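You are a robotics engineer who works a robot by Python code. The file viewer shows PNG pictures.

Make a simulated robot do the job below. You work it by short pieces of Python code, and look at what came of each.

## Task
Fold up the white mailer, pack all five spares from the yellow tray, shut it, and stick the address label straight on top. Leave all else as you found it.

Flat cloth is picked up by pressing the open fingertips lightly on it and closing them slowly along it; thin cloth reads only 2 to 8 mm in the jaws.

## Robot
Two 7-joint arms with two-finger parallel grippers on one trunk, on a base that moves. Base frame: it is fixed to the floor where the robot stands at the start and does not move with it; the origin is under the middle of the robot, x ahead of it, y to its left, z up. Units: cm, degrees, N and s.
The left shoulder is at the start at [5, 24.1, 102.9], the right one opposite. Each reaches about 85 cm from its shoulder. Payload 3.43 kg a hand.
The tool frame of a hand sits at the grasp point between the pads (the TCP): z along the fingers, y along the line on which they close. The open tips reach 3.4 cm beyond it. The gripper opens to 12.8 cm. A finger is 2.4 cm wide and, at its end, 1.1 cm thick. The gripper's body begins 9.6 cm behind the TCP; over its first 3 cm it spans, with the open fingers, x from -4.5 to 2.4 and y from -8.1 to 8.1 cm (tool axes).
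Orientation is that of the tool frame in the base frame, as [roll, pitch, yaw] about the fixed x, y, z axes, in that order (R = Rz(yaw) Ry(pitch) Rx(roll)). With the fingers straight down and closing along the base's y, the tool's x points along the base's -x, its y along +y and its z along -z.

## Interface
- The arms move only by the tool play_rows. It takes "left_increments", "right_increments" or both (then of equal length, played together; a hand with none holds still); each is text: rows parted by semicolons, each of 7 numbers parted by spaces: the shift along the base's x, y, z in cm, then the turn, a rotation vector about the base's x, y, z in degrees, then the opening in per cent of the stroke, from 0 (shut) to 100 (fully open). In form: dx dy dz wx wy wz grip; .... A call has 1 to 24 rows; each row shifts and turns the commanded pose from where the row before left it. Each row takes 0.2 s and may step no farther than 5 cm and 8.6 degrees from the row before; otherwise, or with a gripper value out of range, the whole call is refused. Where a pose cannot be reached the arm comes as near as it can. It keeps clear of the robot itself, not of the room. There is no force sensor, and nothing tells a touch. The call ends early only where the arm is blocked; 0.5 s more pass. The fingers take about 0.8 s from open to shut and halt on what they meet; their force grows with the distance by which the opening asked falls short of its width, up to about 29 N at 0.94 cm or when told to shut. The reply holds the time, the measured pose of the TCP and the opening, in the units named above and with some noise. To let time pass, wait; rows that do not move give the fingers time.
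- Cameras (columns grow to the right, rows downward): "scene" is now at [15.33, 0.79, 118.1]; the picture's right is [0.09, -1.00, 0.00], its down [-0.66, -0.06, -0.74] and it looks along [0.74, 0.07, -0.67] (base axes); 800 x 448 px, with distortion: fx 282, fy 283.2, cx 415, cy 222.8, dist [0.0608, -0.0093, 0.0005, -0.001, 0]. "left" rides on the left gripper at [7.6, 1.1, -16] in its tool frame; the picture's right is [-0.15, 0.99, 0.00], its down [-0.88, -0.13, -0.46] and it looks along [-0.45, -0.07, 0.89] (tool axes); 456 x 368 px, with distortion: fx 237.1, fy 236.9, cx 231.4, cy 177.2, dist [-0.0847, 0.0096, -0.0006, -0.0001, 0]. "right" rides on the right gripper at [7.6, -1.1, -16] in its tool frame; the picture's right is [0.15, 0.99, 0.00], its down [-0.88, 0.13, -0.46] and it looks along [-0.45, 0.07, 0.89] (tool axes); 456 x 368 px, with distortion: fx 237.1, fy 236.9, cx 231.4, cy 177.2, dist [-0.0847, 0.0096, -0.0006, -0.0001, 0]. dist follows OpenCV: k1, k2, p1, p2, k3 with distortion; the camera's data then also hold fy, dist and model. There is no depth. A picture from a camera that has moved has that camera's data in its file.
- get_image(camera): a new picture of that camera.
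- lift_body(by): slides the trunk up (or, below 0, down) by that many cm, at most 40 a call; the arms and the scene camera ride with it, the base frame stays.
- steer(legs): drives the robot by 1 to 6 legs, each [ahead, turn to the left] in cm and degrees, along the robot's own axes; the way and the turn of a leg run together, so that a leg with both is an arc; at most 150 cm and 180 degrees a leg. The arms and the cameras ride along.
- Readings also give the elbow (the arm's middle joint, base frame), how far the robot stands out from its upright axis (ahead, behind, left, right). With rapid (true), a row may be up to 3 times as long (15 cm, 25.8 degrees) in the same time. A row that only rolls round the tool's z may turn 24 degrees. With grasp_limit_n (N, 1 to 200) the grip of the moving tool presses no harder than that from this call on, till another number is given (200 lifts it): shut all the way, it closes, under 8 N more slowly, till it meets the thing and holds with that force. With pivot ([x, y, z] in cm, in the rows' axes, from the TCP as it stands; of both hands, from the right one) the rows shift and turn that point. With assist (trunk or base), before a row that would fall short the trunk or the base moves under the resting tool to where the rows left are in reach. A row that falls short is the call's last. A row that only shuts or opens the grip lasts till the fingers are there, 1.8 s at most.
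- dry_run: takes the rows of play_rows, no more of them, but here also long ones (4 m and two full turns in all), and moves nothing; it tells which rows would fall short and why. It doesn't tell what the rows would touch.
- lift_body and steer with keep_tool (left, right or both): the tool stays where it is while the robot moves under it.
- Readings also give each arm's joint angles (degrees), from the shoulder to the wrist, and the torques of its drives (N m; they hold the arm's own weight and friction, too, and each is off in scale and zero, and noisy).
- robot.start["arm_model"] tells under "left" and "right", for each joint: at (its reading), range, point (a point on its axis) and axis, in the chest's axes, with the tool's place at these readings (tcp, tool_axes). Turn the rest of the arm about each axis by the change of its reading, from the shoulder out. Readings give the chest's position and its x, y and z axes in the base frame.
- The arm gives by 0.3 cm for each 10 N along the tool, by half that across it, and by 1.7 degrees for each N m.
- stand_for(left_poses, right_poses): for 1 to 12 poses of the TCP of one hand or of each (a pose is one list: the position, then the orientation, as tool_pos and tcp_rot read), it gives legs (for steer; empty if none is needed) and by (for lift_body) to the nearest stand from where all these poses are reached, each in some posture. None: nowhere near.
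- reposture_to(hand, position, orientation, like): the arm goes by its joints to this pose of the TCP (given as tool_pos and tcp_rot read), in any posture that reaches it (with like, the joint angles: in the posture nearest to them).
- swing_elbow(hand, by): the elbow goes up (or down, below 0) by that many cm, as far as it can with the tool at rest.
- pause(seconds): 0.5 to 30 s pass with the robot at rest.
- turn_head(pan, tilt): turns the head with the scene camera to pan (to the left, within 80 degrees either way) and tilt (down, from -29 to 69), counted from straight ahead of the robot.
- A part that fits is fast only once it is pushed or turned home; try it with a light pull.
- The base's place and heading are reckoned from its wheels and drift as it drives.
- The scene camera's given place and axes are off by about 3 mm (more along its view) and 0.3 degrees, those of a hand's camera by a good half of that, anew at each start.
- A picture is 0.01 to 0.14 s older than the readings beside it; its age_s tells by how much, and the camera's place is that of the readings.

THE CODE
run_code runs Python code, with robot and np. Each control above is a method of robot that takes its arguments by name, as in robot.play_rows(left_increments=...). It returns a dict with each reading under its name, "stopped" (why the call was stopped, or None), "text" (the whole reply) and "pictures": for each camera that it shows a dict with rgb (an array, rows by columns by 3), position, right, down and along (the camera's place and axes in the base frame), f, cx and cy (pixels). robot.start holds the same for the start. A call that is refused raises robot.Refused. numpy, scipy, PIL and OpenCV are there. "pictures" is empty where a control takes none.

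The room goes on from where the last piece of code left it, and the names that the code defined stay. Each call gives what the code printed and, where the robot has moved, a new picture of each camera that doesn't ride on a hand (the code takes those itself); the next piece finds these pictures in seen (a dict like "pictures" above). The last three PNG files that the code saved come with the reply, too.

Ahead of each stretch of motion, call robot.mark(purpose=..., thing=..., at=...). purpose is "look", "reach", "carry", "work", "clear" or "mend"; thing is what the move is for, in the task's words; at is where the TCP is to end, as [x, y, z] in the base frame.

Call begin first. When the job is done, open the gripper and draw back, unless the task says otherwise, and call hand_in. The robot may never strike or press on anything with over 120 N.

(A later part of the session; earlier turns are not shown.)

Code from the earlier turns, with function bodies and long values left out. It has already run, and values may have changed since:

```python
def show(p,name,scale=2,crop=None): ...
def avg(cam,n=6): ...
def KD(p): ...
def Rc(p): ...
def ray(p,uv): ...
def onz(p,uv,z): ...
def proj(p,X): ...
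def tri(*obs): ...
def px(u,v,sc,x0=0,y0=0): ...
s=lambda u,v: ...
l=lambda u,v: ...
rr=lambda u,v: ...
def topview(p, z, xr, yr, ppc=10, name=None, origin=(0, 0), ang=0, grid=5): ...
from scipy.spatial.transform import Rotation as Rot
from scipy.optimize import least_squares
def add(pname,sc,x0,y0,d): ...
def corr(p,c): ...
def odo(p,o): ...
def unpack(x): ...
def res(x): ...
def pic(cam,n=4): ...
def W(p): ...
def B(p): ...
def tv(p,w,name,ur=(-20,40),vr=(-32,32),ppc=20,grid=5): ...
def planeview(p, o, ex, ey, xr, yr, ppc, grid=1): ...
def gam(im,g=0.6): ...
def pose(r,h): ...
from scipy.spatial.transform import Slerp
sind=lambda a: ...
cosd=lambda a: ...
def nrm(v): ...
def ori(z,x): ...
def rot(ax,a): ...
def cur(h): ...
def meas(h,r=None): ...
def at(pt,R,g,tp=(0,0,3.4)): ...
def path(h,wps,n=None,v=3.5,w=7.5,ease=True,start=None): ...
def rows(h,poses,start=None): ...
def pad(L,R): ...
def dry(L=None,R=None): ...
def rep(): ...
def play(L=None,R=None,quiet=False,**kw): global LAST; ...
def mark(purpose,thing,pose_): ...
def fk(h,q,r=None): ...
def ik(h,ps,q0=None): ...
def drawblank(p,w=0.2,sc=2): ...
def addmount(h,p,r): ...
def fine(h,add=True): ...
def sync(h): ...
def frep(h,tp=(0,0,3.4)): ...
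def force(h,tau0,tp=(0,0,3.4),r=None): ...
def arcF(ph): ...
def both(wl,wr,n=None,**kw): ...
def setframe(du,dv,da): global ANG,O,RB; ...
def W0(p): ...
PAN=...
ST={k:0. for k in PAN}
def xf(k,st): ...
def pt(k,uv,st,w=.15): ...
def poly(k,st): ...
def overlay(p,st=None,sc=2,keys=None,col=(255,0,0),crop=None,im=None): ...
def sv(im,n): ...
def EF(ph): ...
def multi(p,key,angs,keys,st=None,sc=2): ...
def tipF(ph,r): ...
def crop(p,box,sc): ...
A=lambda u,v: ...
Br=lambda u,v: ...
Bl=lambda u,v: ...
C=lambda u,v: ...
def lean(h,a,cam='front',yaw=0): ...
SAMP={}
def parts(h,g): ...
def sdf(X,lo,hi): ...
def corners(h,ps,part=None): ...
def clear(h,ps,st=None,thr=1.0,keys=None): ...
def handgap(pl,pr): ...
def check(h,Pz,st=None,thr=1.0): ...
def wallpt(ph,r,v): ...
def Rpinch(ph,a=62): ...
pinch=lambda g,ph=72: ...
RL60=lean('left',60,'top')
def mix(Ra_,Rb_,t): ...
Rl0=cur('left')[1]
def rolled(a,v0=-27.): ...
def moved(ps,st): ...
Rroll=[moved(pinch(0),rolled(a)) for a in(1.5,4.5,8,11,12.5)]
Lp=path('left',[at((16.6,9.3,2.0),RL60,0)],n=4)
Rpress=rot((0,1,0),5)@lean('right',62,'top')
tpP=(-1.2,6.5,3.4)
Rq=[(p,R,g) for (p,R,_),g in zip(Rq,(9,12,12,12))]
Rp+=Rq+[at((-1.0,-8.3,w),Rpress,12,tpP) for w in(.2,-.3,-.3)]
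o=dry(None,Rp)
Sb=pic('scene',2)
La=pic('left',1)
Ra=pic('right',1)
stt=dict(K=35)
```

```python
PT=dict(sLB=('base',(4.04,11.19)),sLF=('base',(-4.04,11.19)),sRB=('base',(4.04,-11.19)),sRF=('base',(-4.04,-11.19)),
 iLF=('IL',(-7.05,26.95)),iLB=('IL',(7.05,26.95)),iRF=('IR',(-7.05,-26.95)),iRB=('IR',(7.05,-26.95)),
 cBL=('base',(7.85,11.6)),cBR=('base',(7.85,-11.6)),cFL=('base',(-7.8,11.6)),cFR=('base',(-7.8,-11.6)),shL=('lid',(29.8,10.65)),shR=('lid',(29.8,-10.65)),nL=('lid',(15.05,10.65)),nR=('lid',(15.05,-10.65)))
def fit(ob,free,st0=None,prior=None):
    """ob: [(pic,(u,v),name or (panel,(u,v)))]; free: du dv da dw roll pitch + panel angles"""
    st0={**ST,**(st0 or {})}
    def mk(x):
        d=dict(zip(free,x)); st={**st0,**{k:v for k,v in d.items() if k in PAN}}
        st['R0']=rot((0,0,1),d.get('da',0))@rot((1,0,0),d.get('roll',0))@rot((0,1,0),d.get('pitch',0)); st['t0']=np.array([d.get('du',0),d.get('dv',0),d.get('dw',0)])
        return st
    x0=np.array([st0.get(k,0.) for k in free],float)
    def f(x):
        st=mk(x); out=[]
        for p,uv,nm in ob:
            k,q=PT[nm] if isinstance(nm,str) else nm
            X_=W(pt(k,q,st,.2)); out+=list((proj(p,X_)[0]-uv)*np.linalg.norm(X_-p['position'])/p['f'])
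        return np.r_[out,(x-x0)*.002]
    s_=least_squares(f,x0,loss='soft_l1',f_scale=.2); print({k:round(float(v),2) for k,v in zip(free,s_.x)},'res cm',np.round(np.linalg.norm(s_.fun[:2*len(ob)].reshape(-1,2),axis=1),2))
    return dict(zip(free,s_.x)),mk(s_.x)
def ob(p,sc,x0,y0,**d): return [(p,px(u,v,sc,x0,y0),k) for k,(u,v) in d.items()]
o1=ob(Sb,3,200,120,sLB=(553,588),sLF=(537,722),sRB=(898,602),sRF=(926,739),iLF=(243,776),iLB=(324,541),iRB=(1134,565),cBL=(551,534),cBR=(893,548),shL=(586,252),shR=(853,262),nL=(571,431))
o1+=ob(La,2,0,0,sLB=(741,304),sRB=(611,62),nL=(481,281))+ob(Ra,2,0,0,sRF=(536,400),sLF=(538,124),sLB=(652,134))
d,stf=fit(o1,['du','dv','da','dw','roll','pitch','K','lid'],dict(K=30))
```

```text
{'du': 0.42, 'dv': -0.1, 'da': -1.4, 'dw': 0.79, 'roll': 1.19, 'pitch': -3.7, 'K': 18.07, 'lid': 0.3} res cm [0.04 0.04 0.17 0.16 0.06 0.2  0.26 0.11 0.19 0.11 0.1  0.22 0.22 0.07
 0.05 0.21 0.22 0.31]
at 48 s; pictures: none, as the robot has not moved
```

```python
setframe(.42,-.1,-1.4)
p,R,g=cur('right'); Rp=[(p+[0,0,-.35],R,g),(p+[0,0,-.7],R,g)]
RL60=lean('left',60,'top')
def tipK(ph,r,off=1.6,v=8.5): return np.array([7.65+r*cosd(ph)+off*sind(ph),v,.15+r*sind(ph)-off*cosd(ph)])
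print(cur('left')[0]+cur('left')[1][:,2]*3.4)
Lp=[cur('left')]+[at(tipK(ph,8.7,v=v_),RL60,0) for ph,v_ in((27,9.2),(37,9),(50,8.8),(64,8.6),(78,8.5),(92,8.5),(106,8.5),(119,8.5),(130,8.5),(139,8.5),(144,8.5),(144,8.5))]
o=dry(Lp,Rp); assert 'every row' in o['text']
print(clear('left',Lp[6],dict(K=92)),clear('left',Lp[-1],dict(K=141)),clear('right',Rp[-1],dict(K=141)))
mark('work','white mailer (fold up the back wall)',Lp[-1])
play(Lp[:7],Rp,quiet=True); frep('right',tpP);frep('left')
Sb=pic('scene',2);La=pic('left',1);Ra=pic('right',1)
stt=dict(K=88)
sv(overlay(Sb,stt,3,crop=(200,90,700,440)),'s.png');sv(np.vstack([overlay(La,stt),overlay(Ra,stt)]),'l.png')
```

```text
[15.95  9.79  2.  ]
every row is in reach
{'f+:K': 0.49, 'f+:lid': 0.35, 'f+:DL': -0.11} {'f+:K': 0.77, 'f-:K': 0.66, 'f+:lid': -0.13, 'f-:lid': 0.35, 'f+:DL': 0.22, 'f-:DL': 0.85} {'f+:base': -0.55, 'f+:SR': 0.57, 'body:DR': 0.97, 'bodylow': 2.07, 'tiplow': -1.05}
right pt [-0.42 -8.13  1.13] err [0.8  0.1  2.13] roterr [ 1.89 -3.8   0.18] w 11.92 tau [-2.94, 3.83, -6.03, -4.72, -2.82, -1.29]
left pt [8.88 8.87 8.46] err [-0.07  0.37 -0.44] roterr [ 0.49 -0.78  0.27] w 0.0 tau [13.71, -4.05, 10.68, 6.34, 2.87, 0.23]
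at 50 s; pictures: scene, s.png, l.png
```

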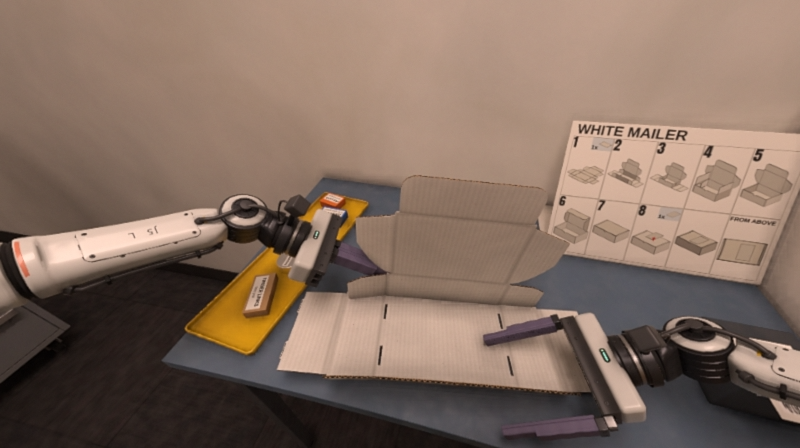

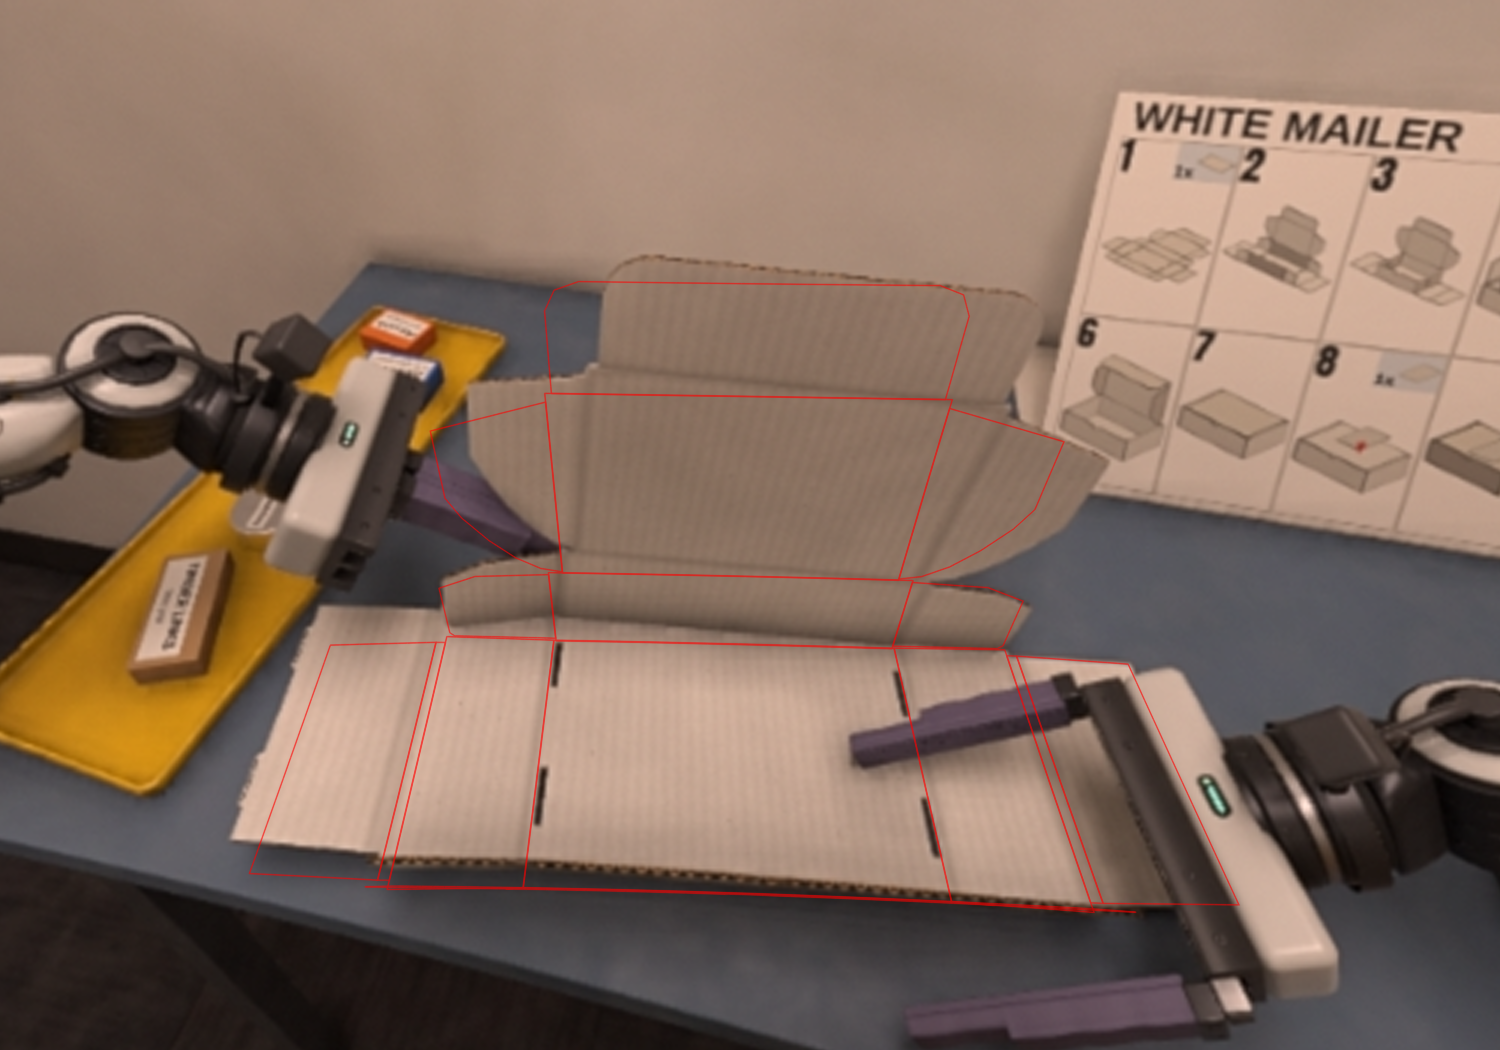

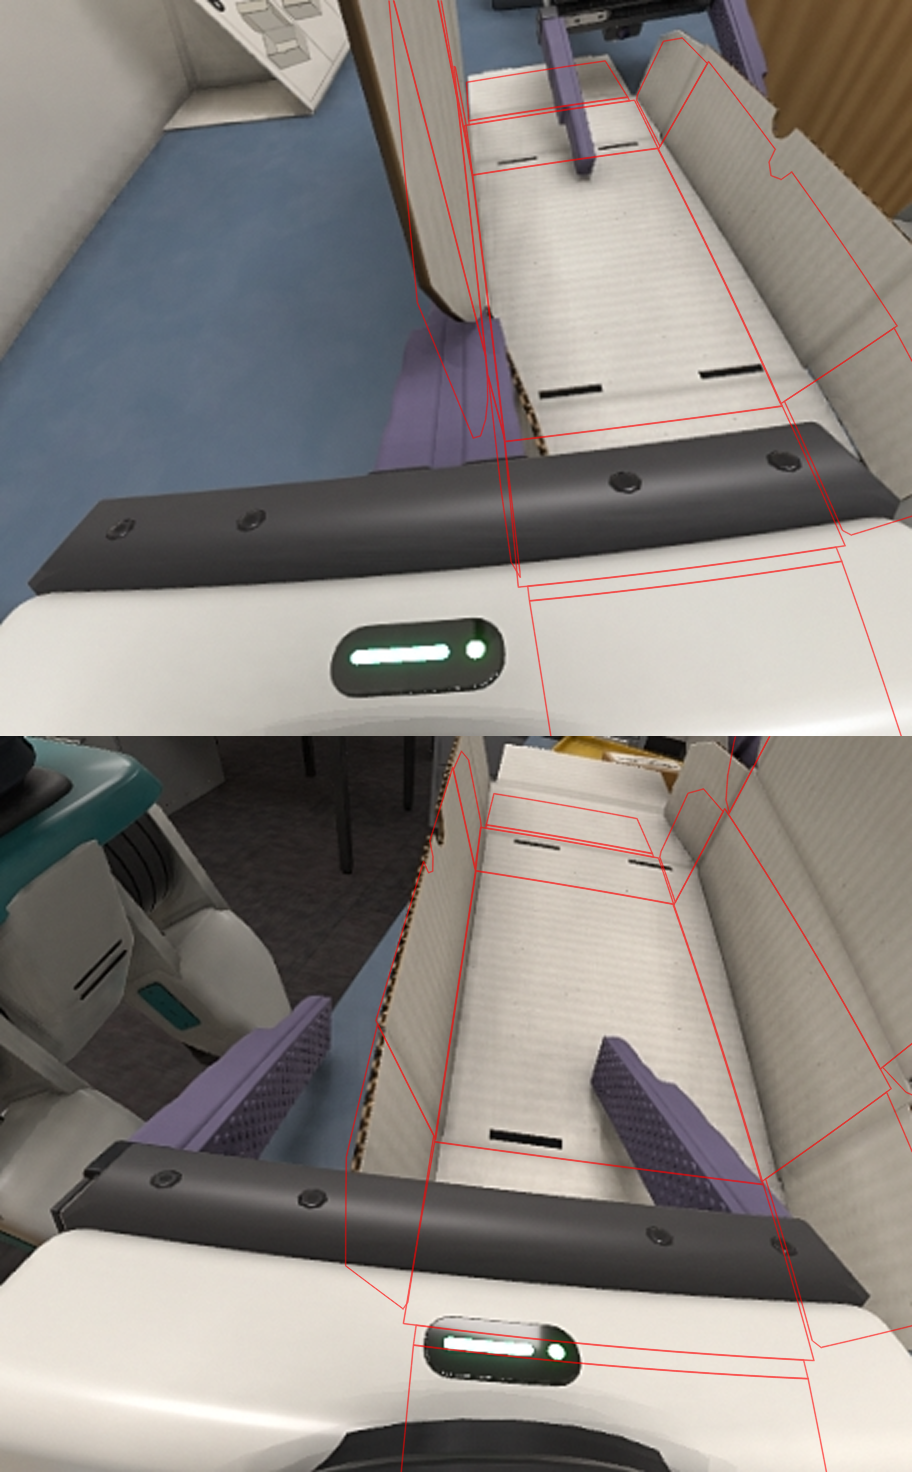

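```python
PT.update(dLf=('DL',(27,17.15)),dRf=('DR',(27,-17.15)),dLb=('DL',(21.7,17.15)),dRb=('DR',(21.7,-17.15)),eKL=('eKL',(13.25,18.8)),eKR=('eKR',(13.25,-18.8)),eFL=('eFL',(-13.1,18.8)),eFR=('eFR',(-13.1,-18.8)),notch=('F',(-13.85,0)),
  kL=('K',(15,11.55)),kR=('K',(15,-11.55)),fL=('F',(-14.9,11.55)),fR=('F',(-14.9,-11.55)))
o1=ob(Sb,3,200,90,sLB=(557,664),sLF=(541,796),sRB=(901,692),sRF=(930,827),iLF=(231,838),iLB=(320,606),shL=(591,367),shR=(1011,404),nL=(567,548),dLf=(468,383),dRf=(1109,459),eKL=(440,581),eKR=(1031,606))
o1+=ob(La,2,0,0,sLB=(571,392),sLF=(731,372),sRB=(517,161),sRF=(618,146))+ob(Ra,2,0,0,sRF=(526,402),sLF=(537,109),sLB=(650,128),eKL=(694,8))
d,stf=fit(o1,['du','dv','da','dw','roll','pitch','K','lid','DL','eKL'],dict(K=80))
pL,RLm=fine('left'); print(clear('left',(pL,RLm,0),stf,1.5))
Rk,tk=xf('K',stf); print('tip in wall frame',Rk.T@(pL+RLm[:,2]*3.4-tk),'axis',Rk.T@-RLm[:,2])
```

```text
{'du': -0.01, 'dv': -0.25, 'da': -0.12, 'dw': 1.81, 'roll': 5.8, 'pitch': 0.95, 'K': 90.33, 'lid': 1.71, 'DL': -9.85, 'eKL': 10.84} res cm [0.02 0.1  0.1  0.25 0.1  0.03 0.11 0.18 0.56 0.15 0.19 0.47 0.26 0.19
 0.09 0.21 0.2  0.31 0.42 0.44 0.19]
{'f+:K': -0.11, 'f-:K': 0.99, 'f+:lid': -0.1, 'f-:lid': 1.0, 'f+:eKL': -0.14, 'f-:eKL': 0.99, 'f+:DL': -0.32, 'f-:DL': 0.49}
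tip in wall frame [13.36  9.76 -1.04] axis [0.42 0.91 0.02]
at 50 s; pictures: none, as the robot has not moved
```

```python
setframe(0.1,0,-.1)
Lp=[at(x,RL60,0) for x in((8.95,9.0,7.3),(9.0,9.5,5.7))]+[at(tipK(ph,r_,1.4,9.4),RL60,0) for ph,r_ in((98,5.3),(110,5.4),(121,5.6),(131,5.9),(139,6.1),(144,6.2),(144,6.2))]
print([clear('left',Lp[i],dict(K=k)) for i,k in((1,90),(3,109),(5,129),(8,141))])
o=dry(Lp); assert 'every row' in o['text']
mark('work','white mailer (crease the back wall)',Lp[-1])
play(Lp,None,quiet=True); frep('right',tpP);frep('left')
Sb=pic('scene',2);La=pic('left',1);Ra=pic('right',1)
stt=dict(K=138)
sv(overlay(Sb,stt,3,crop=(200,150,700,448)),'s.png');sv(np.vstack([overlay(La,stt),overlay(Ra,stt)]),'l.png')
```

```text
[{'f+:K': 0.13, 'f+:lid': 0.13, 'f+:eKL': -0.16, 'f+:DL': -0.42}, {'f+:K': -0.12, 'f-:K': 0.86, 'f+:lid': 0.64, 'f+:eKL': 0.11, 'f+:DL': 0.49}, {'f+:K': -0.2, 'f-:K': 0.47, 'f+:lid': 0.6, 'f+:eKL': 0.15, 'f-:eKL': 0.94, 'f+:DL': 0.66}, {'f+:K': -0.21, 'f-:K': 0.21, 'f+:lid': 0.32, 'f+:eKL': 0.17, 'f-:eKL': 0.79, 'f+:DL': 0.39}]
every row is in reach
right pt [-0.94 -8.29  0.11] err [ 0.36 -0.06  1.11] roterr [ 0.81 -1.77  0.3 ] w 11.92 tau [2.8, 3.09, -0.71, -1.56, -1.28, -0.96]
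left pt [3.5  9.44 5.35] err [0.04 0.04 0.43] roterr [-0.35 -0.82  0.01] w 0.0 tau [8.28, -0.12, 4.23, 3.78, 0.39, 0.58]
at 52 s; pictures: scene, s.png, l.png
```

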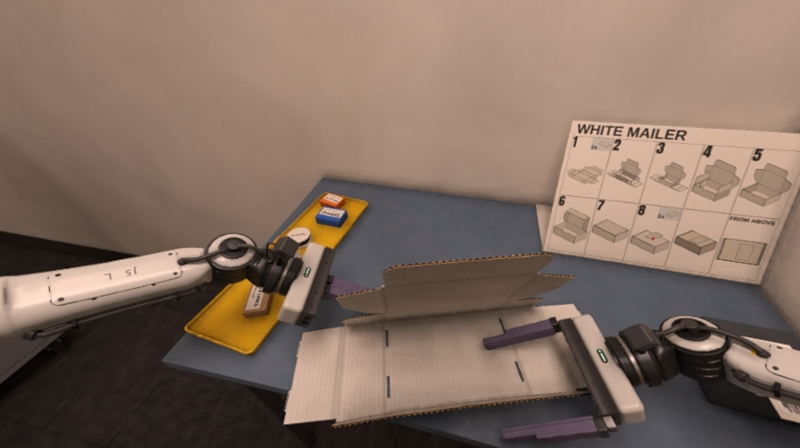

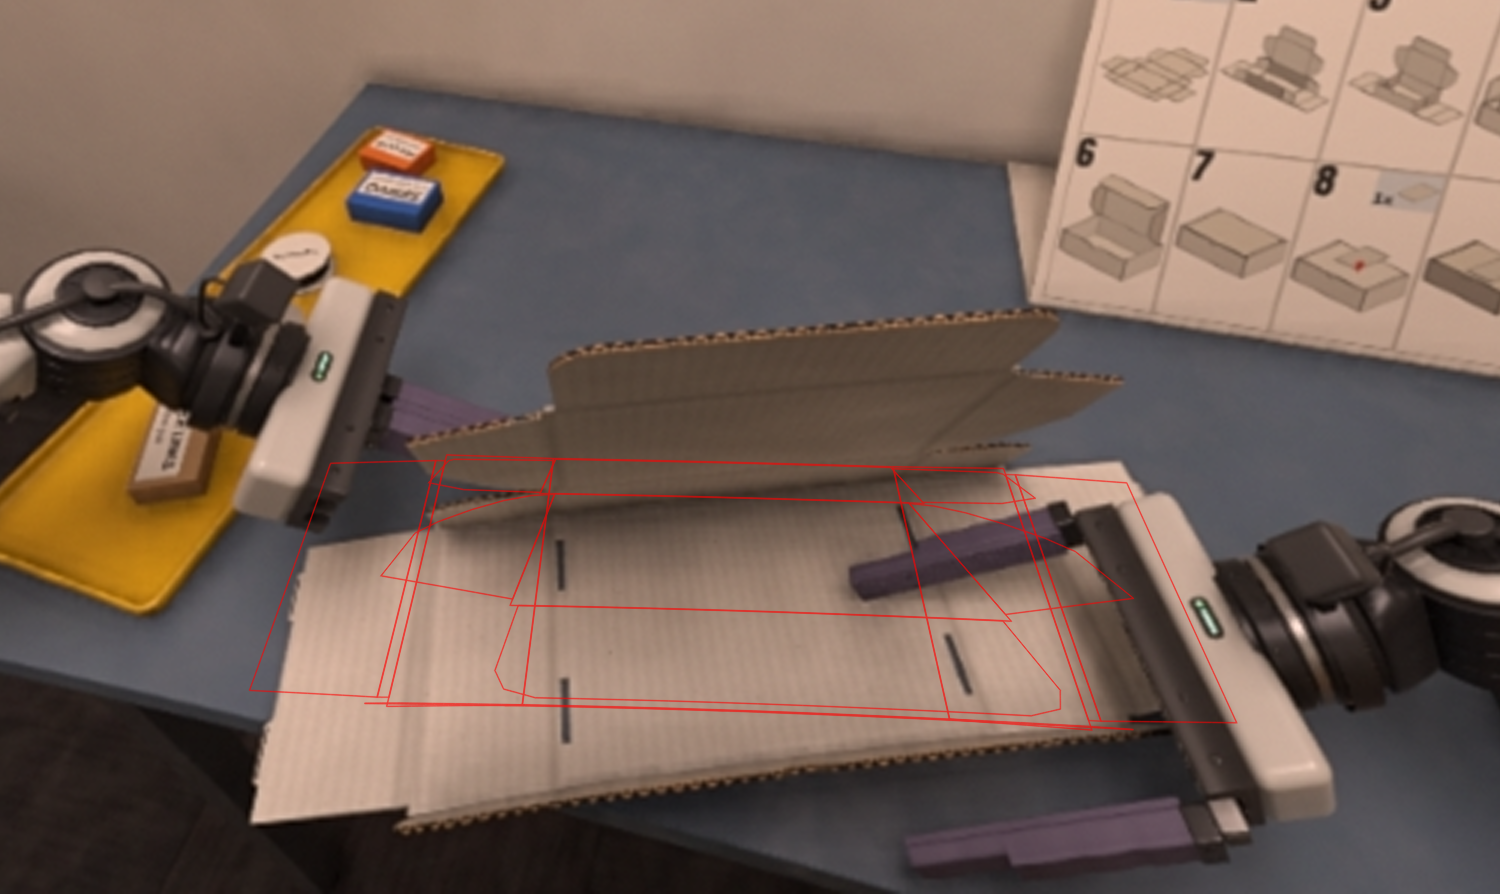

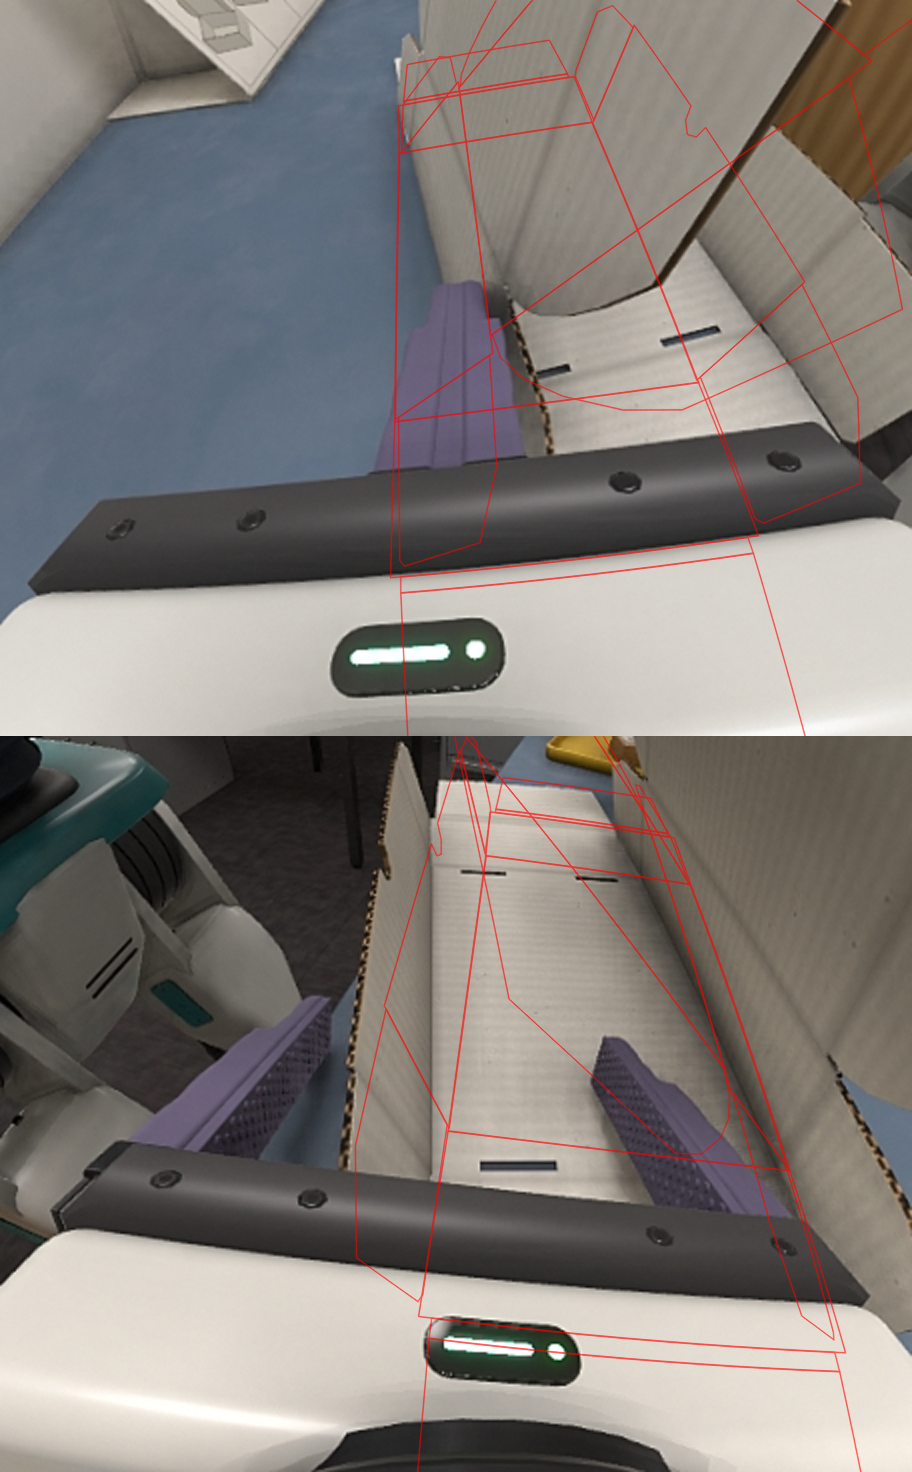

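```python
o1=ob(Sb,3,200,150,sLB=(560,564),sLF=(566,710),sRF=(958,663),iLF=(251,824),iLB=(309,548),iRB=(1121,461),shL=(543,410),shR=(1013,368),dLf=(408,444),dRf=(1123,380),eFL=(395,830))
o1+=ob(La,2,0,0,sLF=(690,336),dLf=(835,0),dLb=(660,285))+ob(Ra,2,0,0,sRF=(518,429),sLF=(483,137),sLB=(596,143),eFL=(402,7))
d,stf=fit(o1,['du','dv','da','dw','roll','pitch','K','lid','F'],dict(K=112))
pL,RLm=fine('left'); print(clear('left',(pL,RLm,0),stf,1.0))
Rk,tk=xf('K',stf); print('corner in wall frame',Rk.T@(pL+RLm@[-1.2,1.1,3.4]-tk),'axis',Rk.T@-RLm[:,2])
```

```text
{'du': -2.3, 'dv': -1.33, 'da': 8.05, 'dw': 0.1, 'roll': 0.18, 'pitch': 0.43, 'K': 110.28, 'lid': -1.75, 'F': 67.69} res cm [0.1  0.1  0.17 0.11 0.08 0.27 0.16 0.29 0.09 0.27 0.05 0.19 0.28 0.03
 0.13 0.32 0.29 0.22]
{'f+:K': 0.02, 'f-:K': 0.99, 'f+:lid': 0.93, 'f+:eKL': 0.25, 'f+:DL': 0.99}
corner in wall frame [11.98 10.59  0.04] axis [ 0.42  0.86 -0.27]
at 52 s; pictures: none, as the robot has not moved
```

```python
setframe(-2.3,-1.33,8.05); ST['F']=69
tpK=(-1.2,1.1,3.4)
pL,RLm=fine('left'); c0=pL+RLm@tpK; pc,Rcm,_=cur('left'); cc=pc+Rcm@tpK
pR,RRm=fine('right'); print('R contact',pR+RRm@tpP,'L',c0,cc)
for k in(125,132,140): print(k,clear('right',(pR,RRm,12),dict(K=k),1.2,['K','lid','DR','eKR','F','eFR']))
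pr_,Rr_,g=cur('right'); cR=pr_+Rr_@tpP
def Ryaw(a): return at(cR,rot((0,0,1),a)@Rr_,12,tpP)
for a in(8,14):
    ps=at(pR+RRm@tpP,rot((0,0,1),-a)@RRm,12,tpP)
    for k in(132,140): print(a,k,clear('right',ps,dict(K=k),1.2,['K','lid','DR','eKR','F','eFR']))
```

```text
R contact [ 0.37 -7.09  0.12] L [ 6.25 10.58  4.29] [ 6.2  10.57  3.89]
125 {'body:DR': 1.14, 'body:eFR': -0.49, 'bodylow': 3.06, 'tiplow': 0.08}
132 {'f+:DR': 0.74, 'body:DR': 0.41, 'body:eFR': -0.49, 'bodylow': 3.06, 'tiplow': 0.08}
140 {'f+:K': 0.64, 'f+:lid': 0.6, 'f+:DR': -0.26, 'body:DR': -0.38, 'f+:eKR': 0.82, 'body:eFR': -0.49, 'bodylow': 3.06, 'tiplow': 0.08}
8 132 {'body:DR': 0.51, 'body:eFR': -1.37, 'bodylow': 3.06, 'tiplow': 0.08}
8 140 {'f+:K': 1.14, 'f+:lid': 0.95, 'f+:DR': -0.06, 'body:DR': -0.52, 'body:eFR': -1.37, 'bodylow': 3.06, 'tiplow': 0.08}
14 132 {'body:DR': 0.74, 'body:eFR': -1.52, 'bodylow': 3.06, 'tiplow': 0.08}
14 140 {'f+:DR': 0.22, 'body:DR': -0.49, 'body:eFR': -1.52, 'bodylow': 3.06, 'tiplow': 0.08}
at 52 s; pictures: none, as the robot has not moved
```

```python
def arcK(ph,r): return np.array([7.65+r*cosd(ph),0,.12+r*sind(ph)])
Lp=[at(cc+arcK(ph,r_)-arcK(110,4.33)+[-.5*e,0,-e],Rcm,0,tpK) for ph,r_,e in((115,4.25,.05),(122,4.2,.1),(129,4.2,.15),(135,4.2,.2),(139,4.2,.25),(139,4.2,.25))]
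mark('work','white mailer (crease the back wall)',Lp[-1])
play(Lp,None,quiet=True); frep('right',tpP);frep('left',tpK)
Sb=pic('scene',2);La=pic('left',1);Ra=pic('right',1)
stt=dict(K=136)
sv(overlay(Sb,stt,3,crop=(200,150,700,448)),'s.png');sv(np.vstack([overlay(La,stt),overlay(Ra,stt)]),'l.png')
```

```text
right pt [ 0.38 -7.09  0.13] err [ 0.36 -0.12  1.13] roterr [ 0.6  -1.82  0.23] w 11.92 tau [2.59, 2.94, -0.73, -1.52, -1.33, -0.83]
left pt [ 4.55 10.41  2.96] err [ 0.16 -0.16  0.64] roterr [-0.84 -0.64  0.06] w 0.0 tau [4.93, 1.4, 1.93, 2.66, -0.39, 0.83]
at 54 s; pictures: scene, s.png, l.png
```

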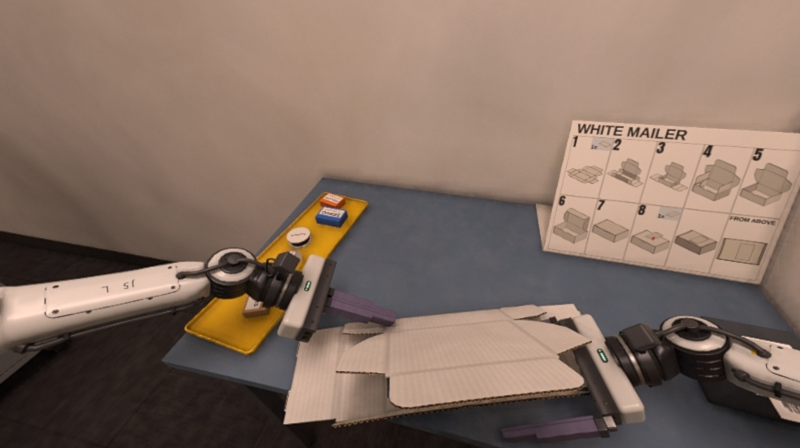

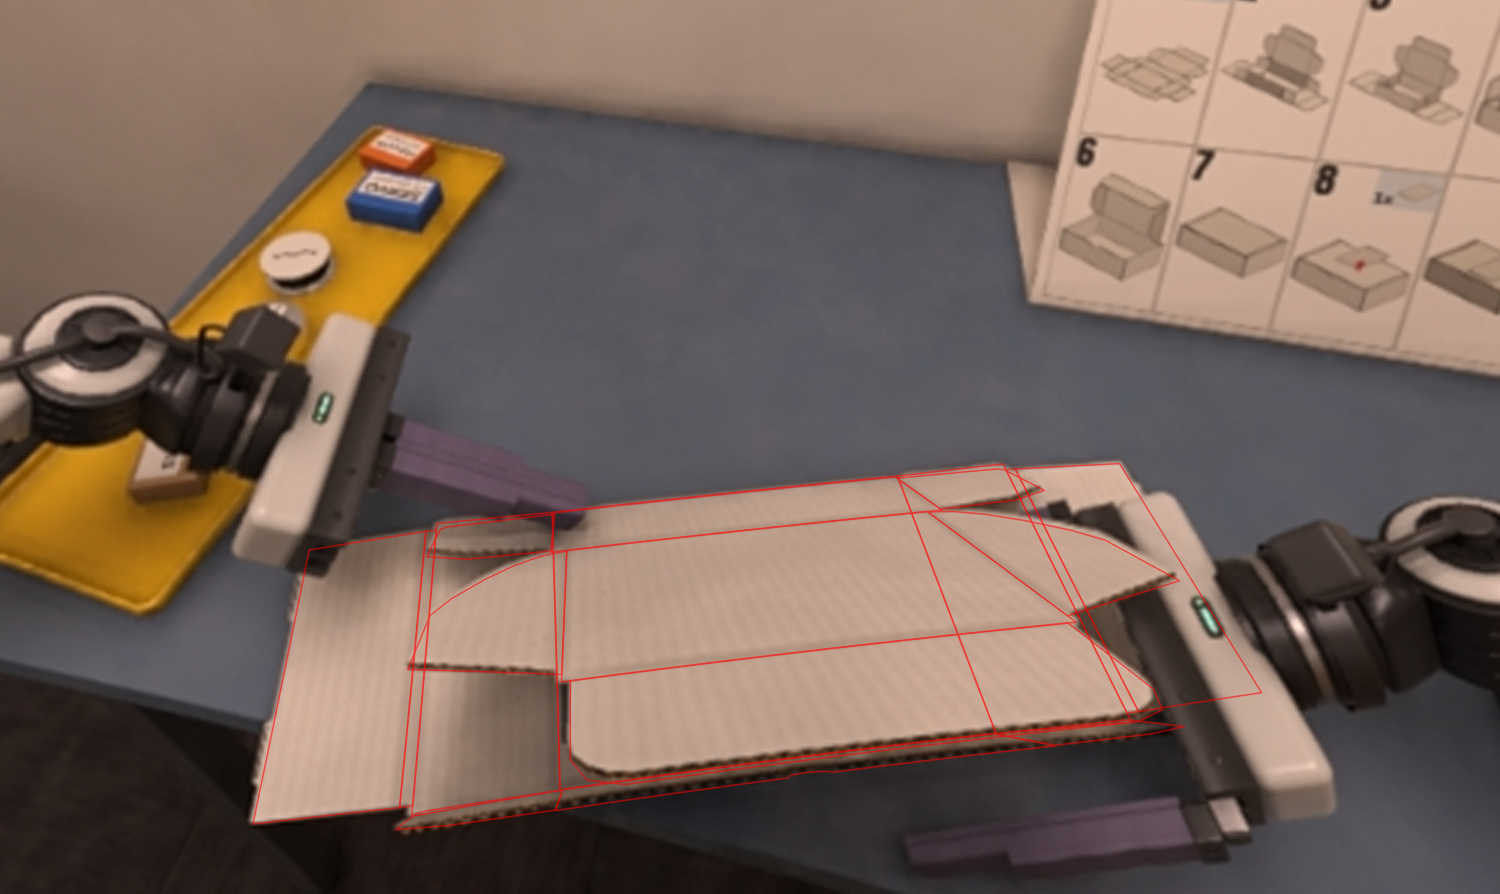

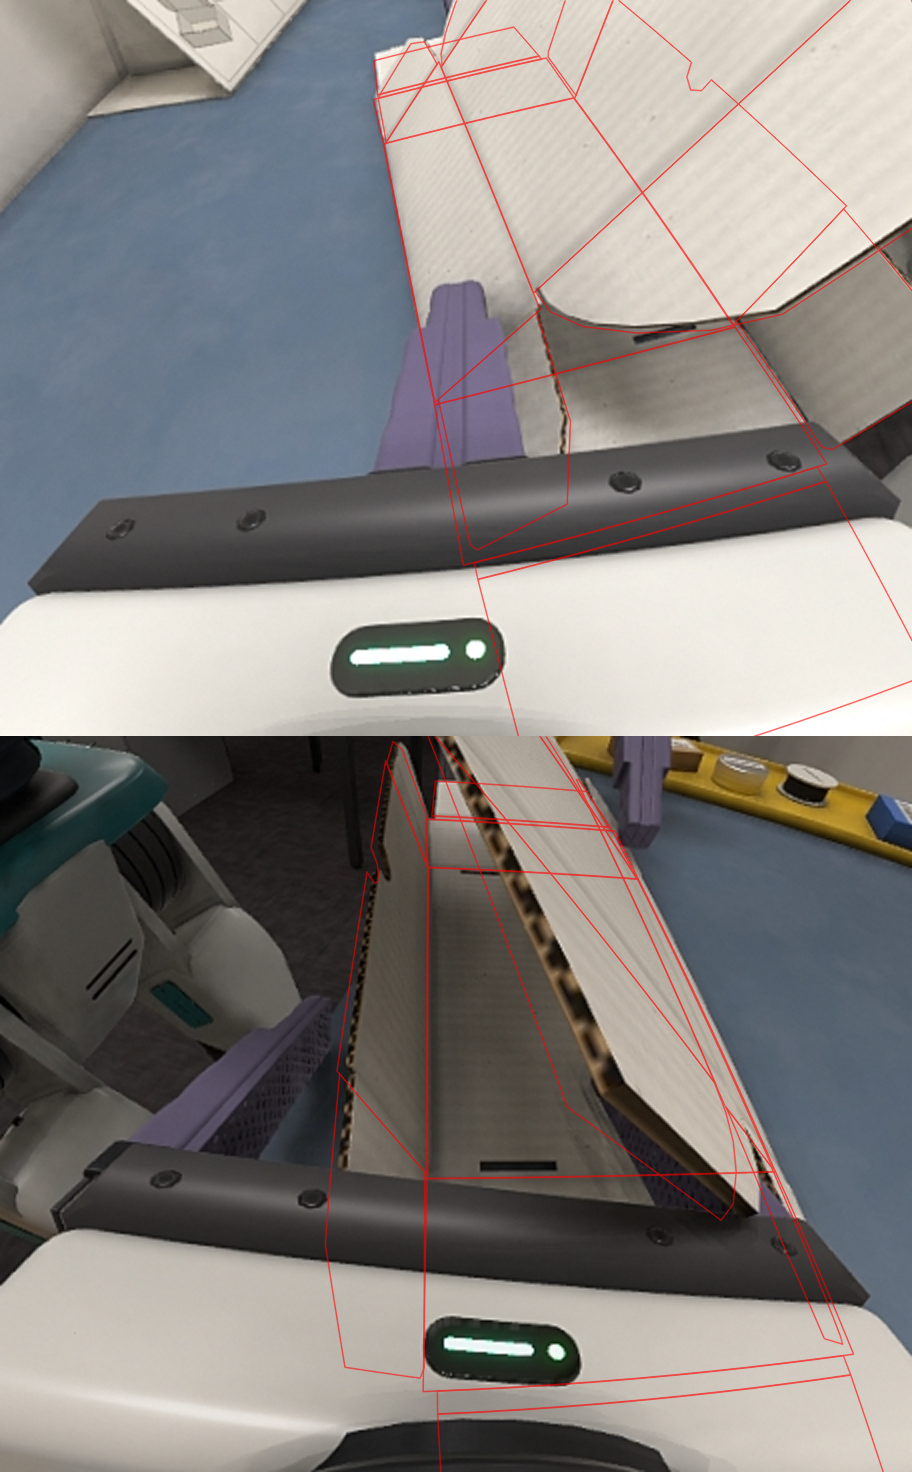

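```python
Lp=[at(cc+arcK(ph,4.2)-arcK(110,4.33)+[-.5*e,0,-e],Rcm,0,tpK) for ph,e in((145,.3),(145,.3))]
Lp+=[at(cc+arcK(ph,4.25)-arcK(110,4.33)+[0,0,e],Rcm,0,tpK) for ph,e in((135,0),(120,.1),(103,.3),(86,.4))]
Lp+=[at(x,Rcm,0,tpK) for x in((9.8,11.4,3.7),(11.4,13.4,3.2),(11.8,15.6,3.0),(11.4,16.6,3.0))]
print([clear('left',Lp[i],dict(K=k)) for i,k in((6,72),(7,65),(8,62),(9,62))])
o=dry(Lp); assert 'every row' in o['text']
mark('work','white mailer (crease the back wall and let it rise)',Lp[-1])
play(Lp,None,quiet=True); frep('right',tpP);frep('left',tpK)
Sb=pic('scene',2);La=pic('left',1);Ra=pic('right',1)
stt=dict(K=68)
sv(overlay(Sb,stt,3,crop=(200,120,700,448)),'s.png');sv(np.vstack([overlay(La,stt),overlay(Ra,stt)]),'l.png')
```

```text
[{'f+:K': -0.01, 'f-:K': 0.99, 'f+:lid': 0.83, 'f+:eKL': -0.14, 'f-:eKL': 0.99, 'f+:DL': 0.48, 'f-:DL': 0.94}, {'f+:eKL': 0.77}, {'f+:eKL': 0.88}, {'f+:eKL': 0.54}]
every row is in reach
right pt [ 0.38 -7.09  0.13] err [ 0.36 -0.12  1.13] roterr [ 0.53 -1.84  0.23] w 11.95 tau [2.7, 2.41, -0.77, -1.89, -1.26, -0.69]
left pt [11.33 16.43  2.74] err [-0.07 -0.17 -0.26] roterr [-0.17 -0.24 -0.32] w 0.0 tau [11.12, 3.13, 6.59, 1.41, 0.49, -0.08]
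at 57 s; pictures: scene, s.png, l.png
```

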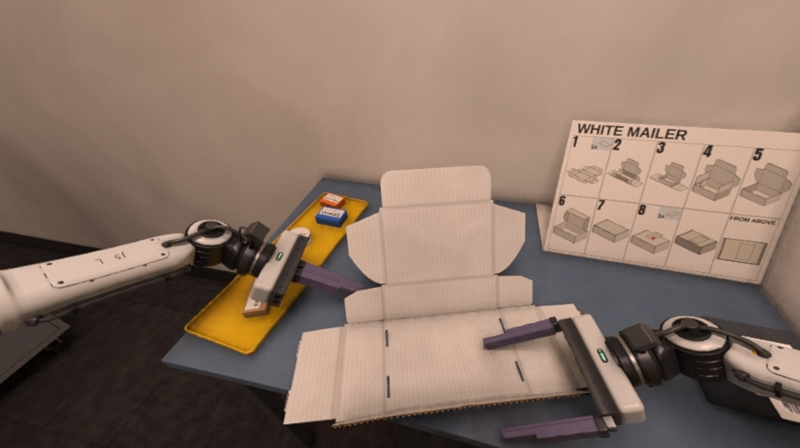

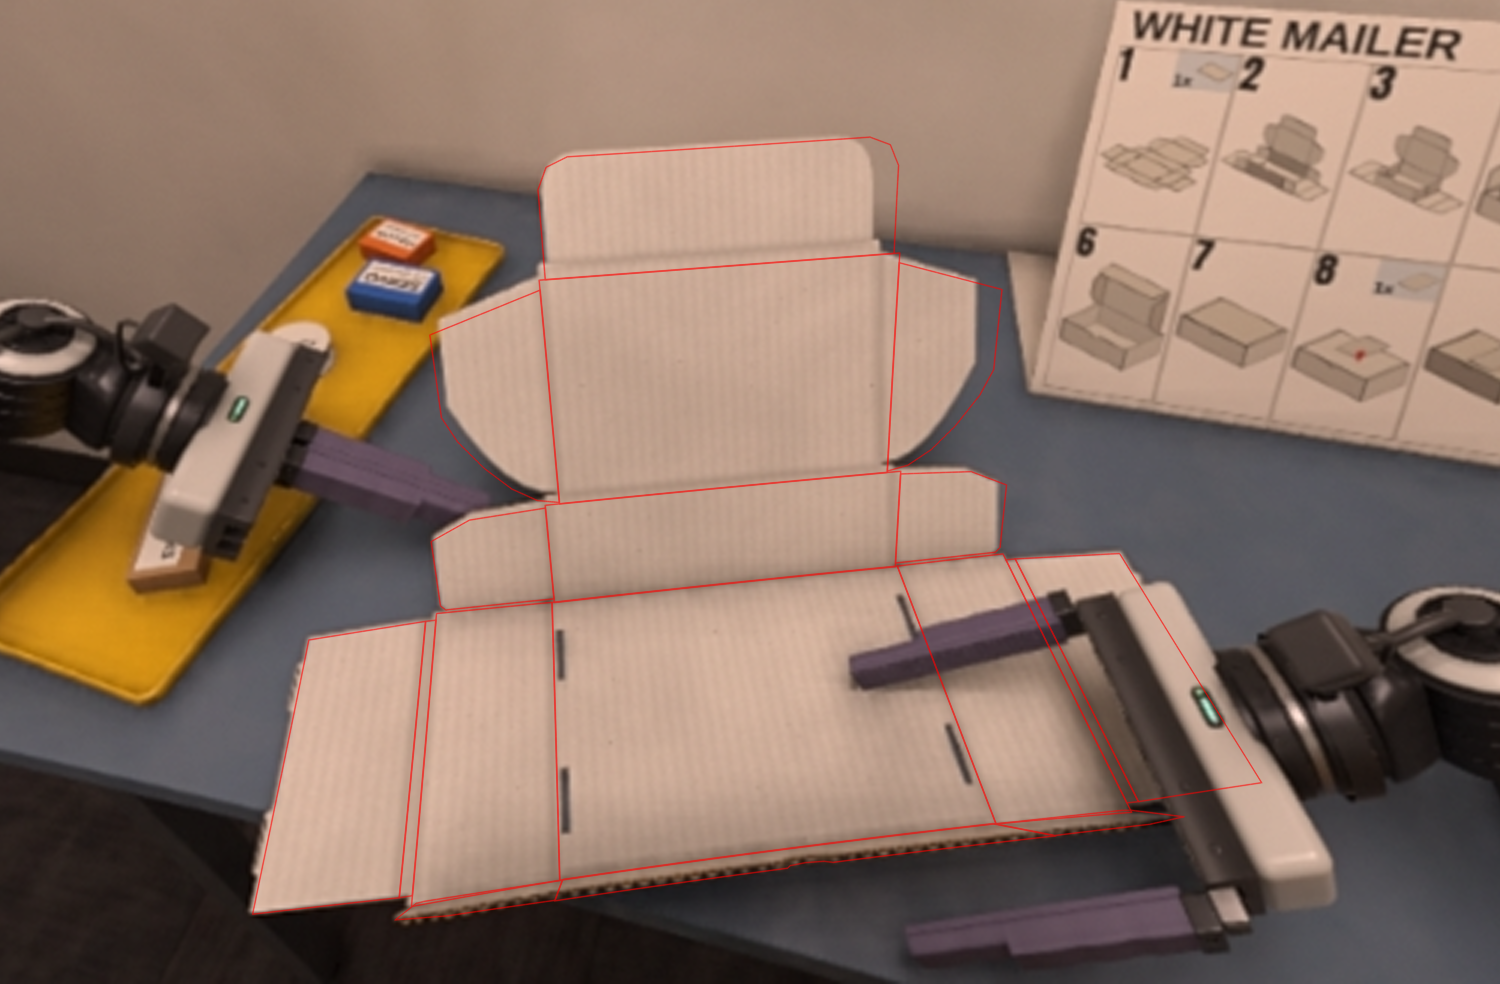

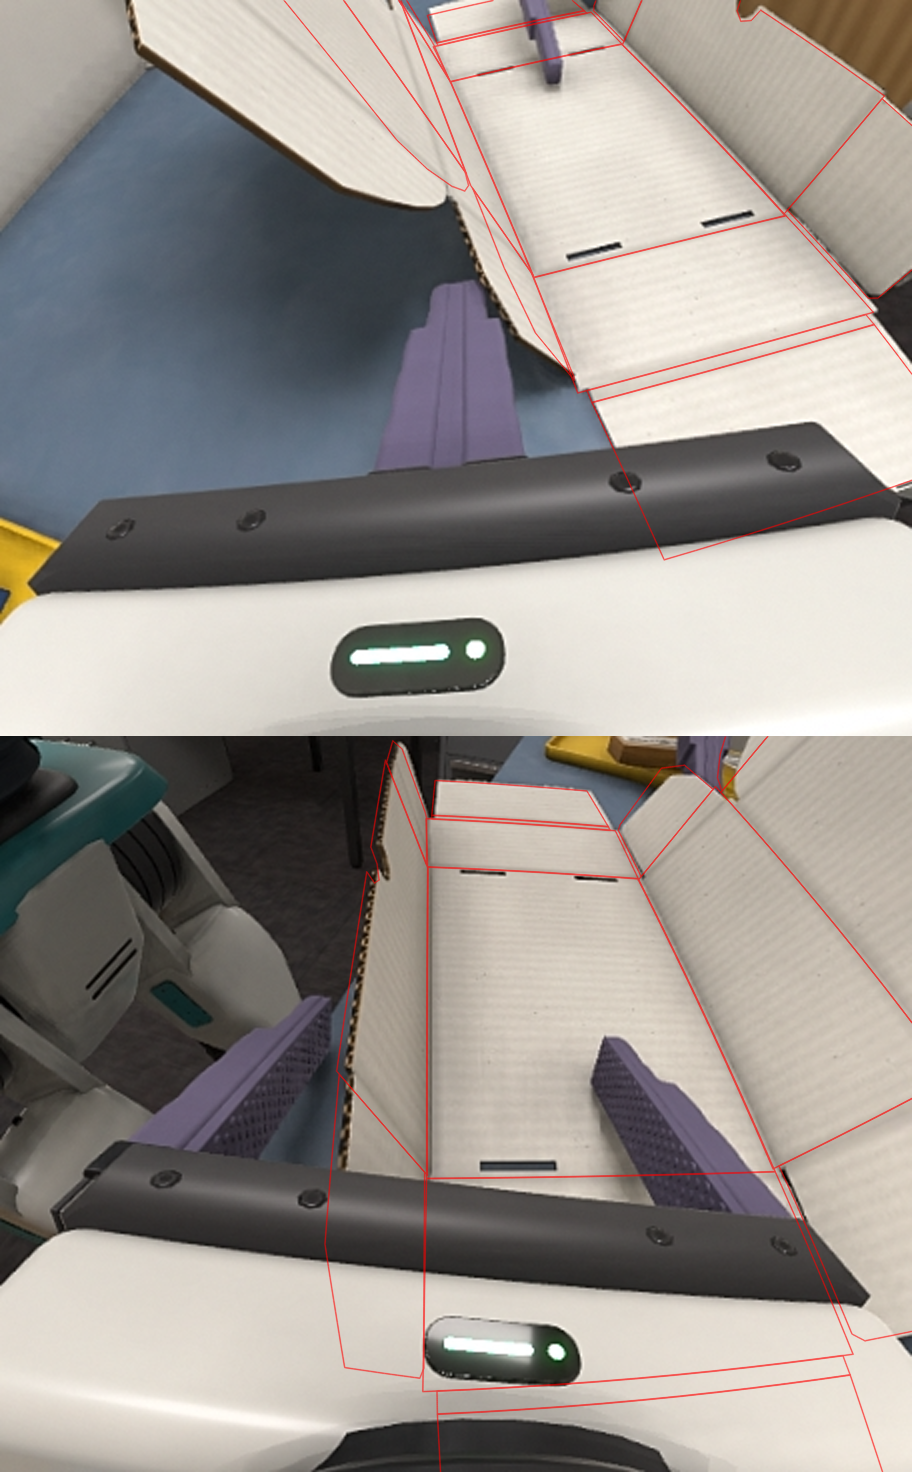

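```python
o1=ob(Sb,3,200,120,sLB=(560,654),sLF=(566,800),sRF=(958,753),iLF=(251,913),iLB=(309,637),iRB=(1121,551),shL=(539,264),shR=(879,240),dLf=(438,319),dRf=(977,280),eFL=(395,920),nL=(553,496),nR=(884,463),eKL=(433,537),eKR=(1001,481),dLb=(446,407),dRb=(977,362))
o1+=ob(La,2,0,0,sLF=(727,218),sLB=(594,251),dLf=(139,48),dLb=(344,188),notch=(748,20),eKL=(513,334))+ob(Ra,2,0,0,sRF=(518,429),sLF=(483,137),sLB=(596,143),eFL=(402,7))
d,stf=fit(o1,['du','dv','da','K','lid','F','DL','DR','eKL'],dict(K=62))
setframe(d['du'],d['dv'],d['da'])
for k in('K','lid','F','DL','DR'): ST[k]=d[k]
def touch(h,k,uv,st,R,g=0,depth=0.0,tp=(0,0,3.4),keys=None):
    """pose whose finger touches the outer face of panel k, tip centre over flat point uv"""
    st={**ST,**st}; Rk,tk=xf(k,st); m_=-Rk[:,2]; x=Rk@np.array([*uv,.075])+tk; X_=SAMP[k]@Rk.T+tk
    for off in np.arange(4,-1,-.04):
        ps=at(x+m_*off,R,g,tp); Y=(X_-ps[0])@R
        if min(sdf(Y,*b).min() for nm in('f+','f-') for b in parts(h,g)[nm])<.15-depth: return ps
    return ps
RLe=lean('left',58,'top',-6)
bs=(0,14,30,48,66,84,102,120,136,150,158)
Le=[touch('left','eKL',(7.65+3.0,11.55+a_),dict(eKL=b_,K=63),RLe) for b_,a_ in zip(bs,np.linspace(5.3,5.0,len(bs)))]
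for b_,ps in zip(bs,Le): print(b_,ps[0]+ps[1][:,2]*3.4,clear('left',ps,dict(eKL=b_,K=63),1.0),handgap(ps,cur('right')))
print(cur('left')[0]+cur('left')[1][:,2]*3.4)
```

```text
{'du': -0.01, 'dv': 0.0, 'da': -0.12, 'K': 61.24, 'lid': -4.1, 'F': 67.9, 'DL': 0.85, 'DR': -0.18, 'eKL': -0.28} res cm [0.09 0.06 0.11 0.06 0.11 0.22 0.17 0.14 0.08 0.15 0.06 0.41 0.21 0.14
 0.07 0.18 0.23 0.31 0.23 0.03 0.17 0.55 0.34 0.19 0.28 0.31 0.48]
0 [10.94 16.85  1.81] {'f+:eKL': 0.07, 'tiplow': 0.79} 24.0
14 [ 9.33 17.07  2.63] {'f+:eKL': 0.06, 'f-:eKL': 0.93} 23.8
30 [ 7.98 16.93  3.32] {'f+:eKL': 0.05, 'f-:eKL': 0.8} 23.4
48 [ 6.47 16.17  4.09] {'f+:eKL': 0.05, 'f-:eKL': 0.61} 22.4
66 [ 5.17 14.61  4.75] {'f+:eKL': 0.07, 'f-:eKL': 0.17} 20.8
84 [ 4.52 12.89  5.08] {'f+:eKL': 0.06, 'f-:eKL': 0.05} 19.2
102 [ 4.37 11.43  5.16] {'f+:eKL': 0.39, 'f-:eKL': 0.07} 17.8
120 [4.62 9.91 5.03] {'f+:eKL': 0.66, 'f-:eKL': 0.07} 16.3
136 [5.29 8.55 4.69] {'f+:eKL': 0.75, 'f-:eKL': 0.07} 15.1
150 [5.84 7.8  4.41] {'f+:eKL': 0.98, 'f-:eKL': 0.07, 'body:DL': 0.63} 14.4
158 [6.25 7.41 4.2 ] {'f+:eKL': 1.0, 'f-:eKL': 0.07, 'body:DL': 0.04} 14.1
[12.38 15.87  4.04]
at 57 s; pictures: none, as the robot has not moved
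```

```python
bs=(2,16,34,54,74,94,114,132,146,154)
Le=[touch('left','eKL',(7.65+h_,11.55+5.2),dict(eKL=b_,K=64),lean('left',58,'top',y_)) for b_,h_,y_ in zip(bs,np.linspace(3.3,2.3,len(bs)),np.linspace(-7,10,len(bs)))]
Le=path('left',[Le[0]],n=1)+Le[1:]+[Le[-1]]
print(clear('left',Le[-1],dict(eKL=154,K=55),1.5))
o=dry(Le); assert 'every row' in o['text']
mark('work','white mailer (fold in the left back ear)',Le[-1])
play(Le,None,quiet=True); frep('left')
def look(stt=None,crop=(200,120,700,448)):
    global Sb,La,Ra
    Sb=pic('scene',2);La=pic('left',1);Ra=pic('right',1)
    sv(overlay(Sb,stt,3,crop=crop),'s.png');sv(np.vstack([overlay(La,stt)[:560],overlay(Ra,stt)[:560]]),'l.png')
look(dict(eKL=150))
```

```text
{'f+:eKL': 0.97, 'f-:eKL': 0.31}
every row is in reach
left pt [5.75 7.13 3.4 ] err [-0.08 -0.16 -0.17] roterr [-0.13 -0.28 -0.43] w 0.0 tau [9.0, 0.21, 5.77, 1.18, -0.07, -0.61]
at 59 s; pictures: scene, s.png, l.png
```

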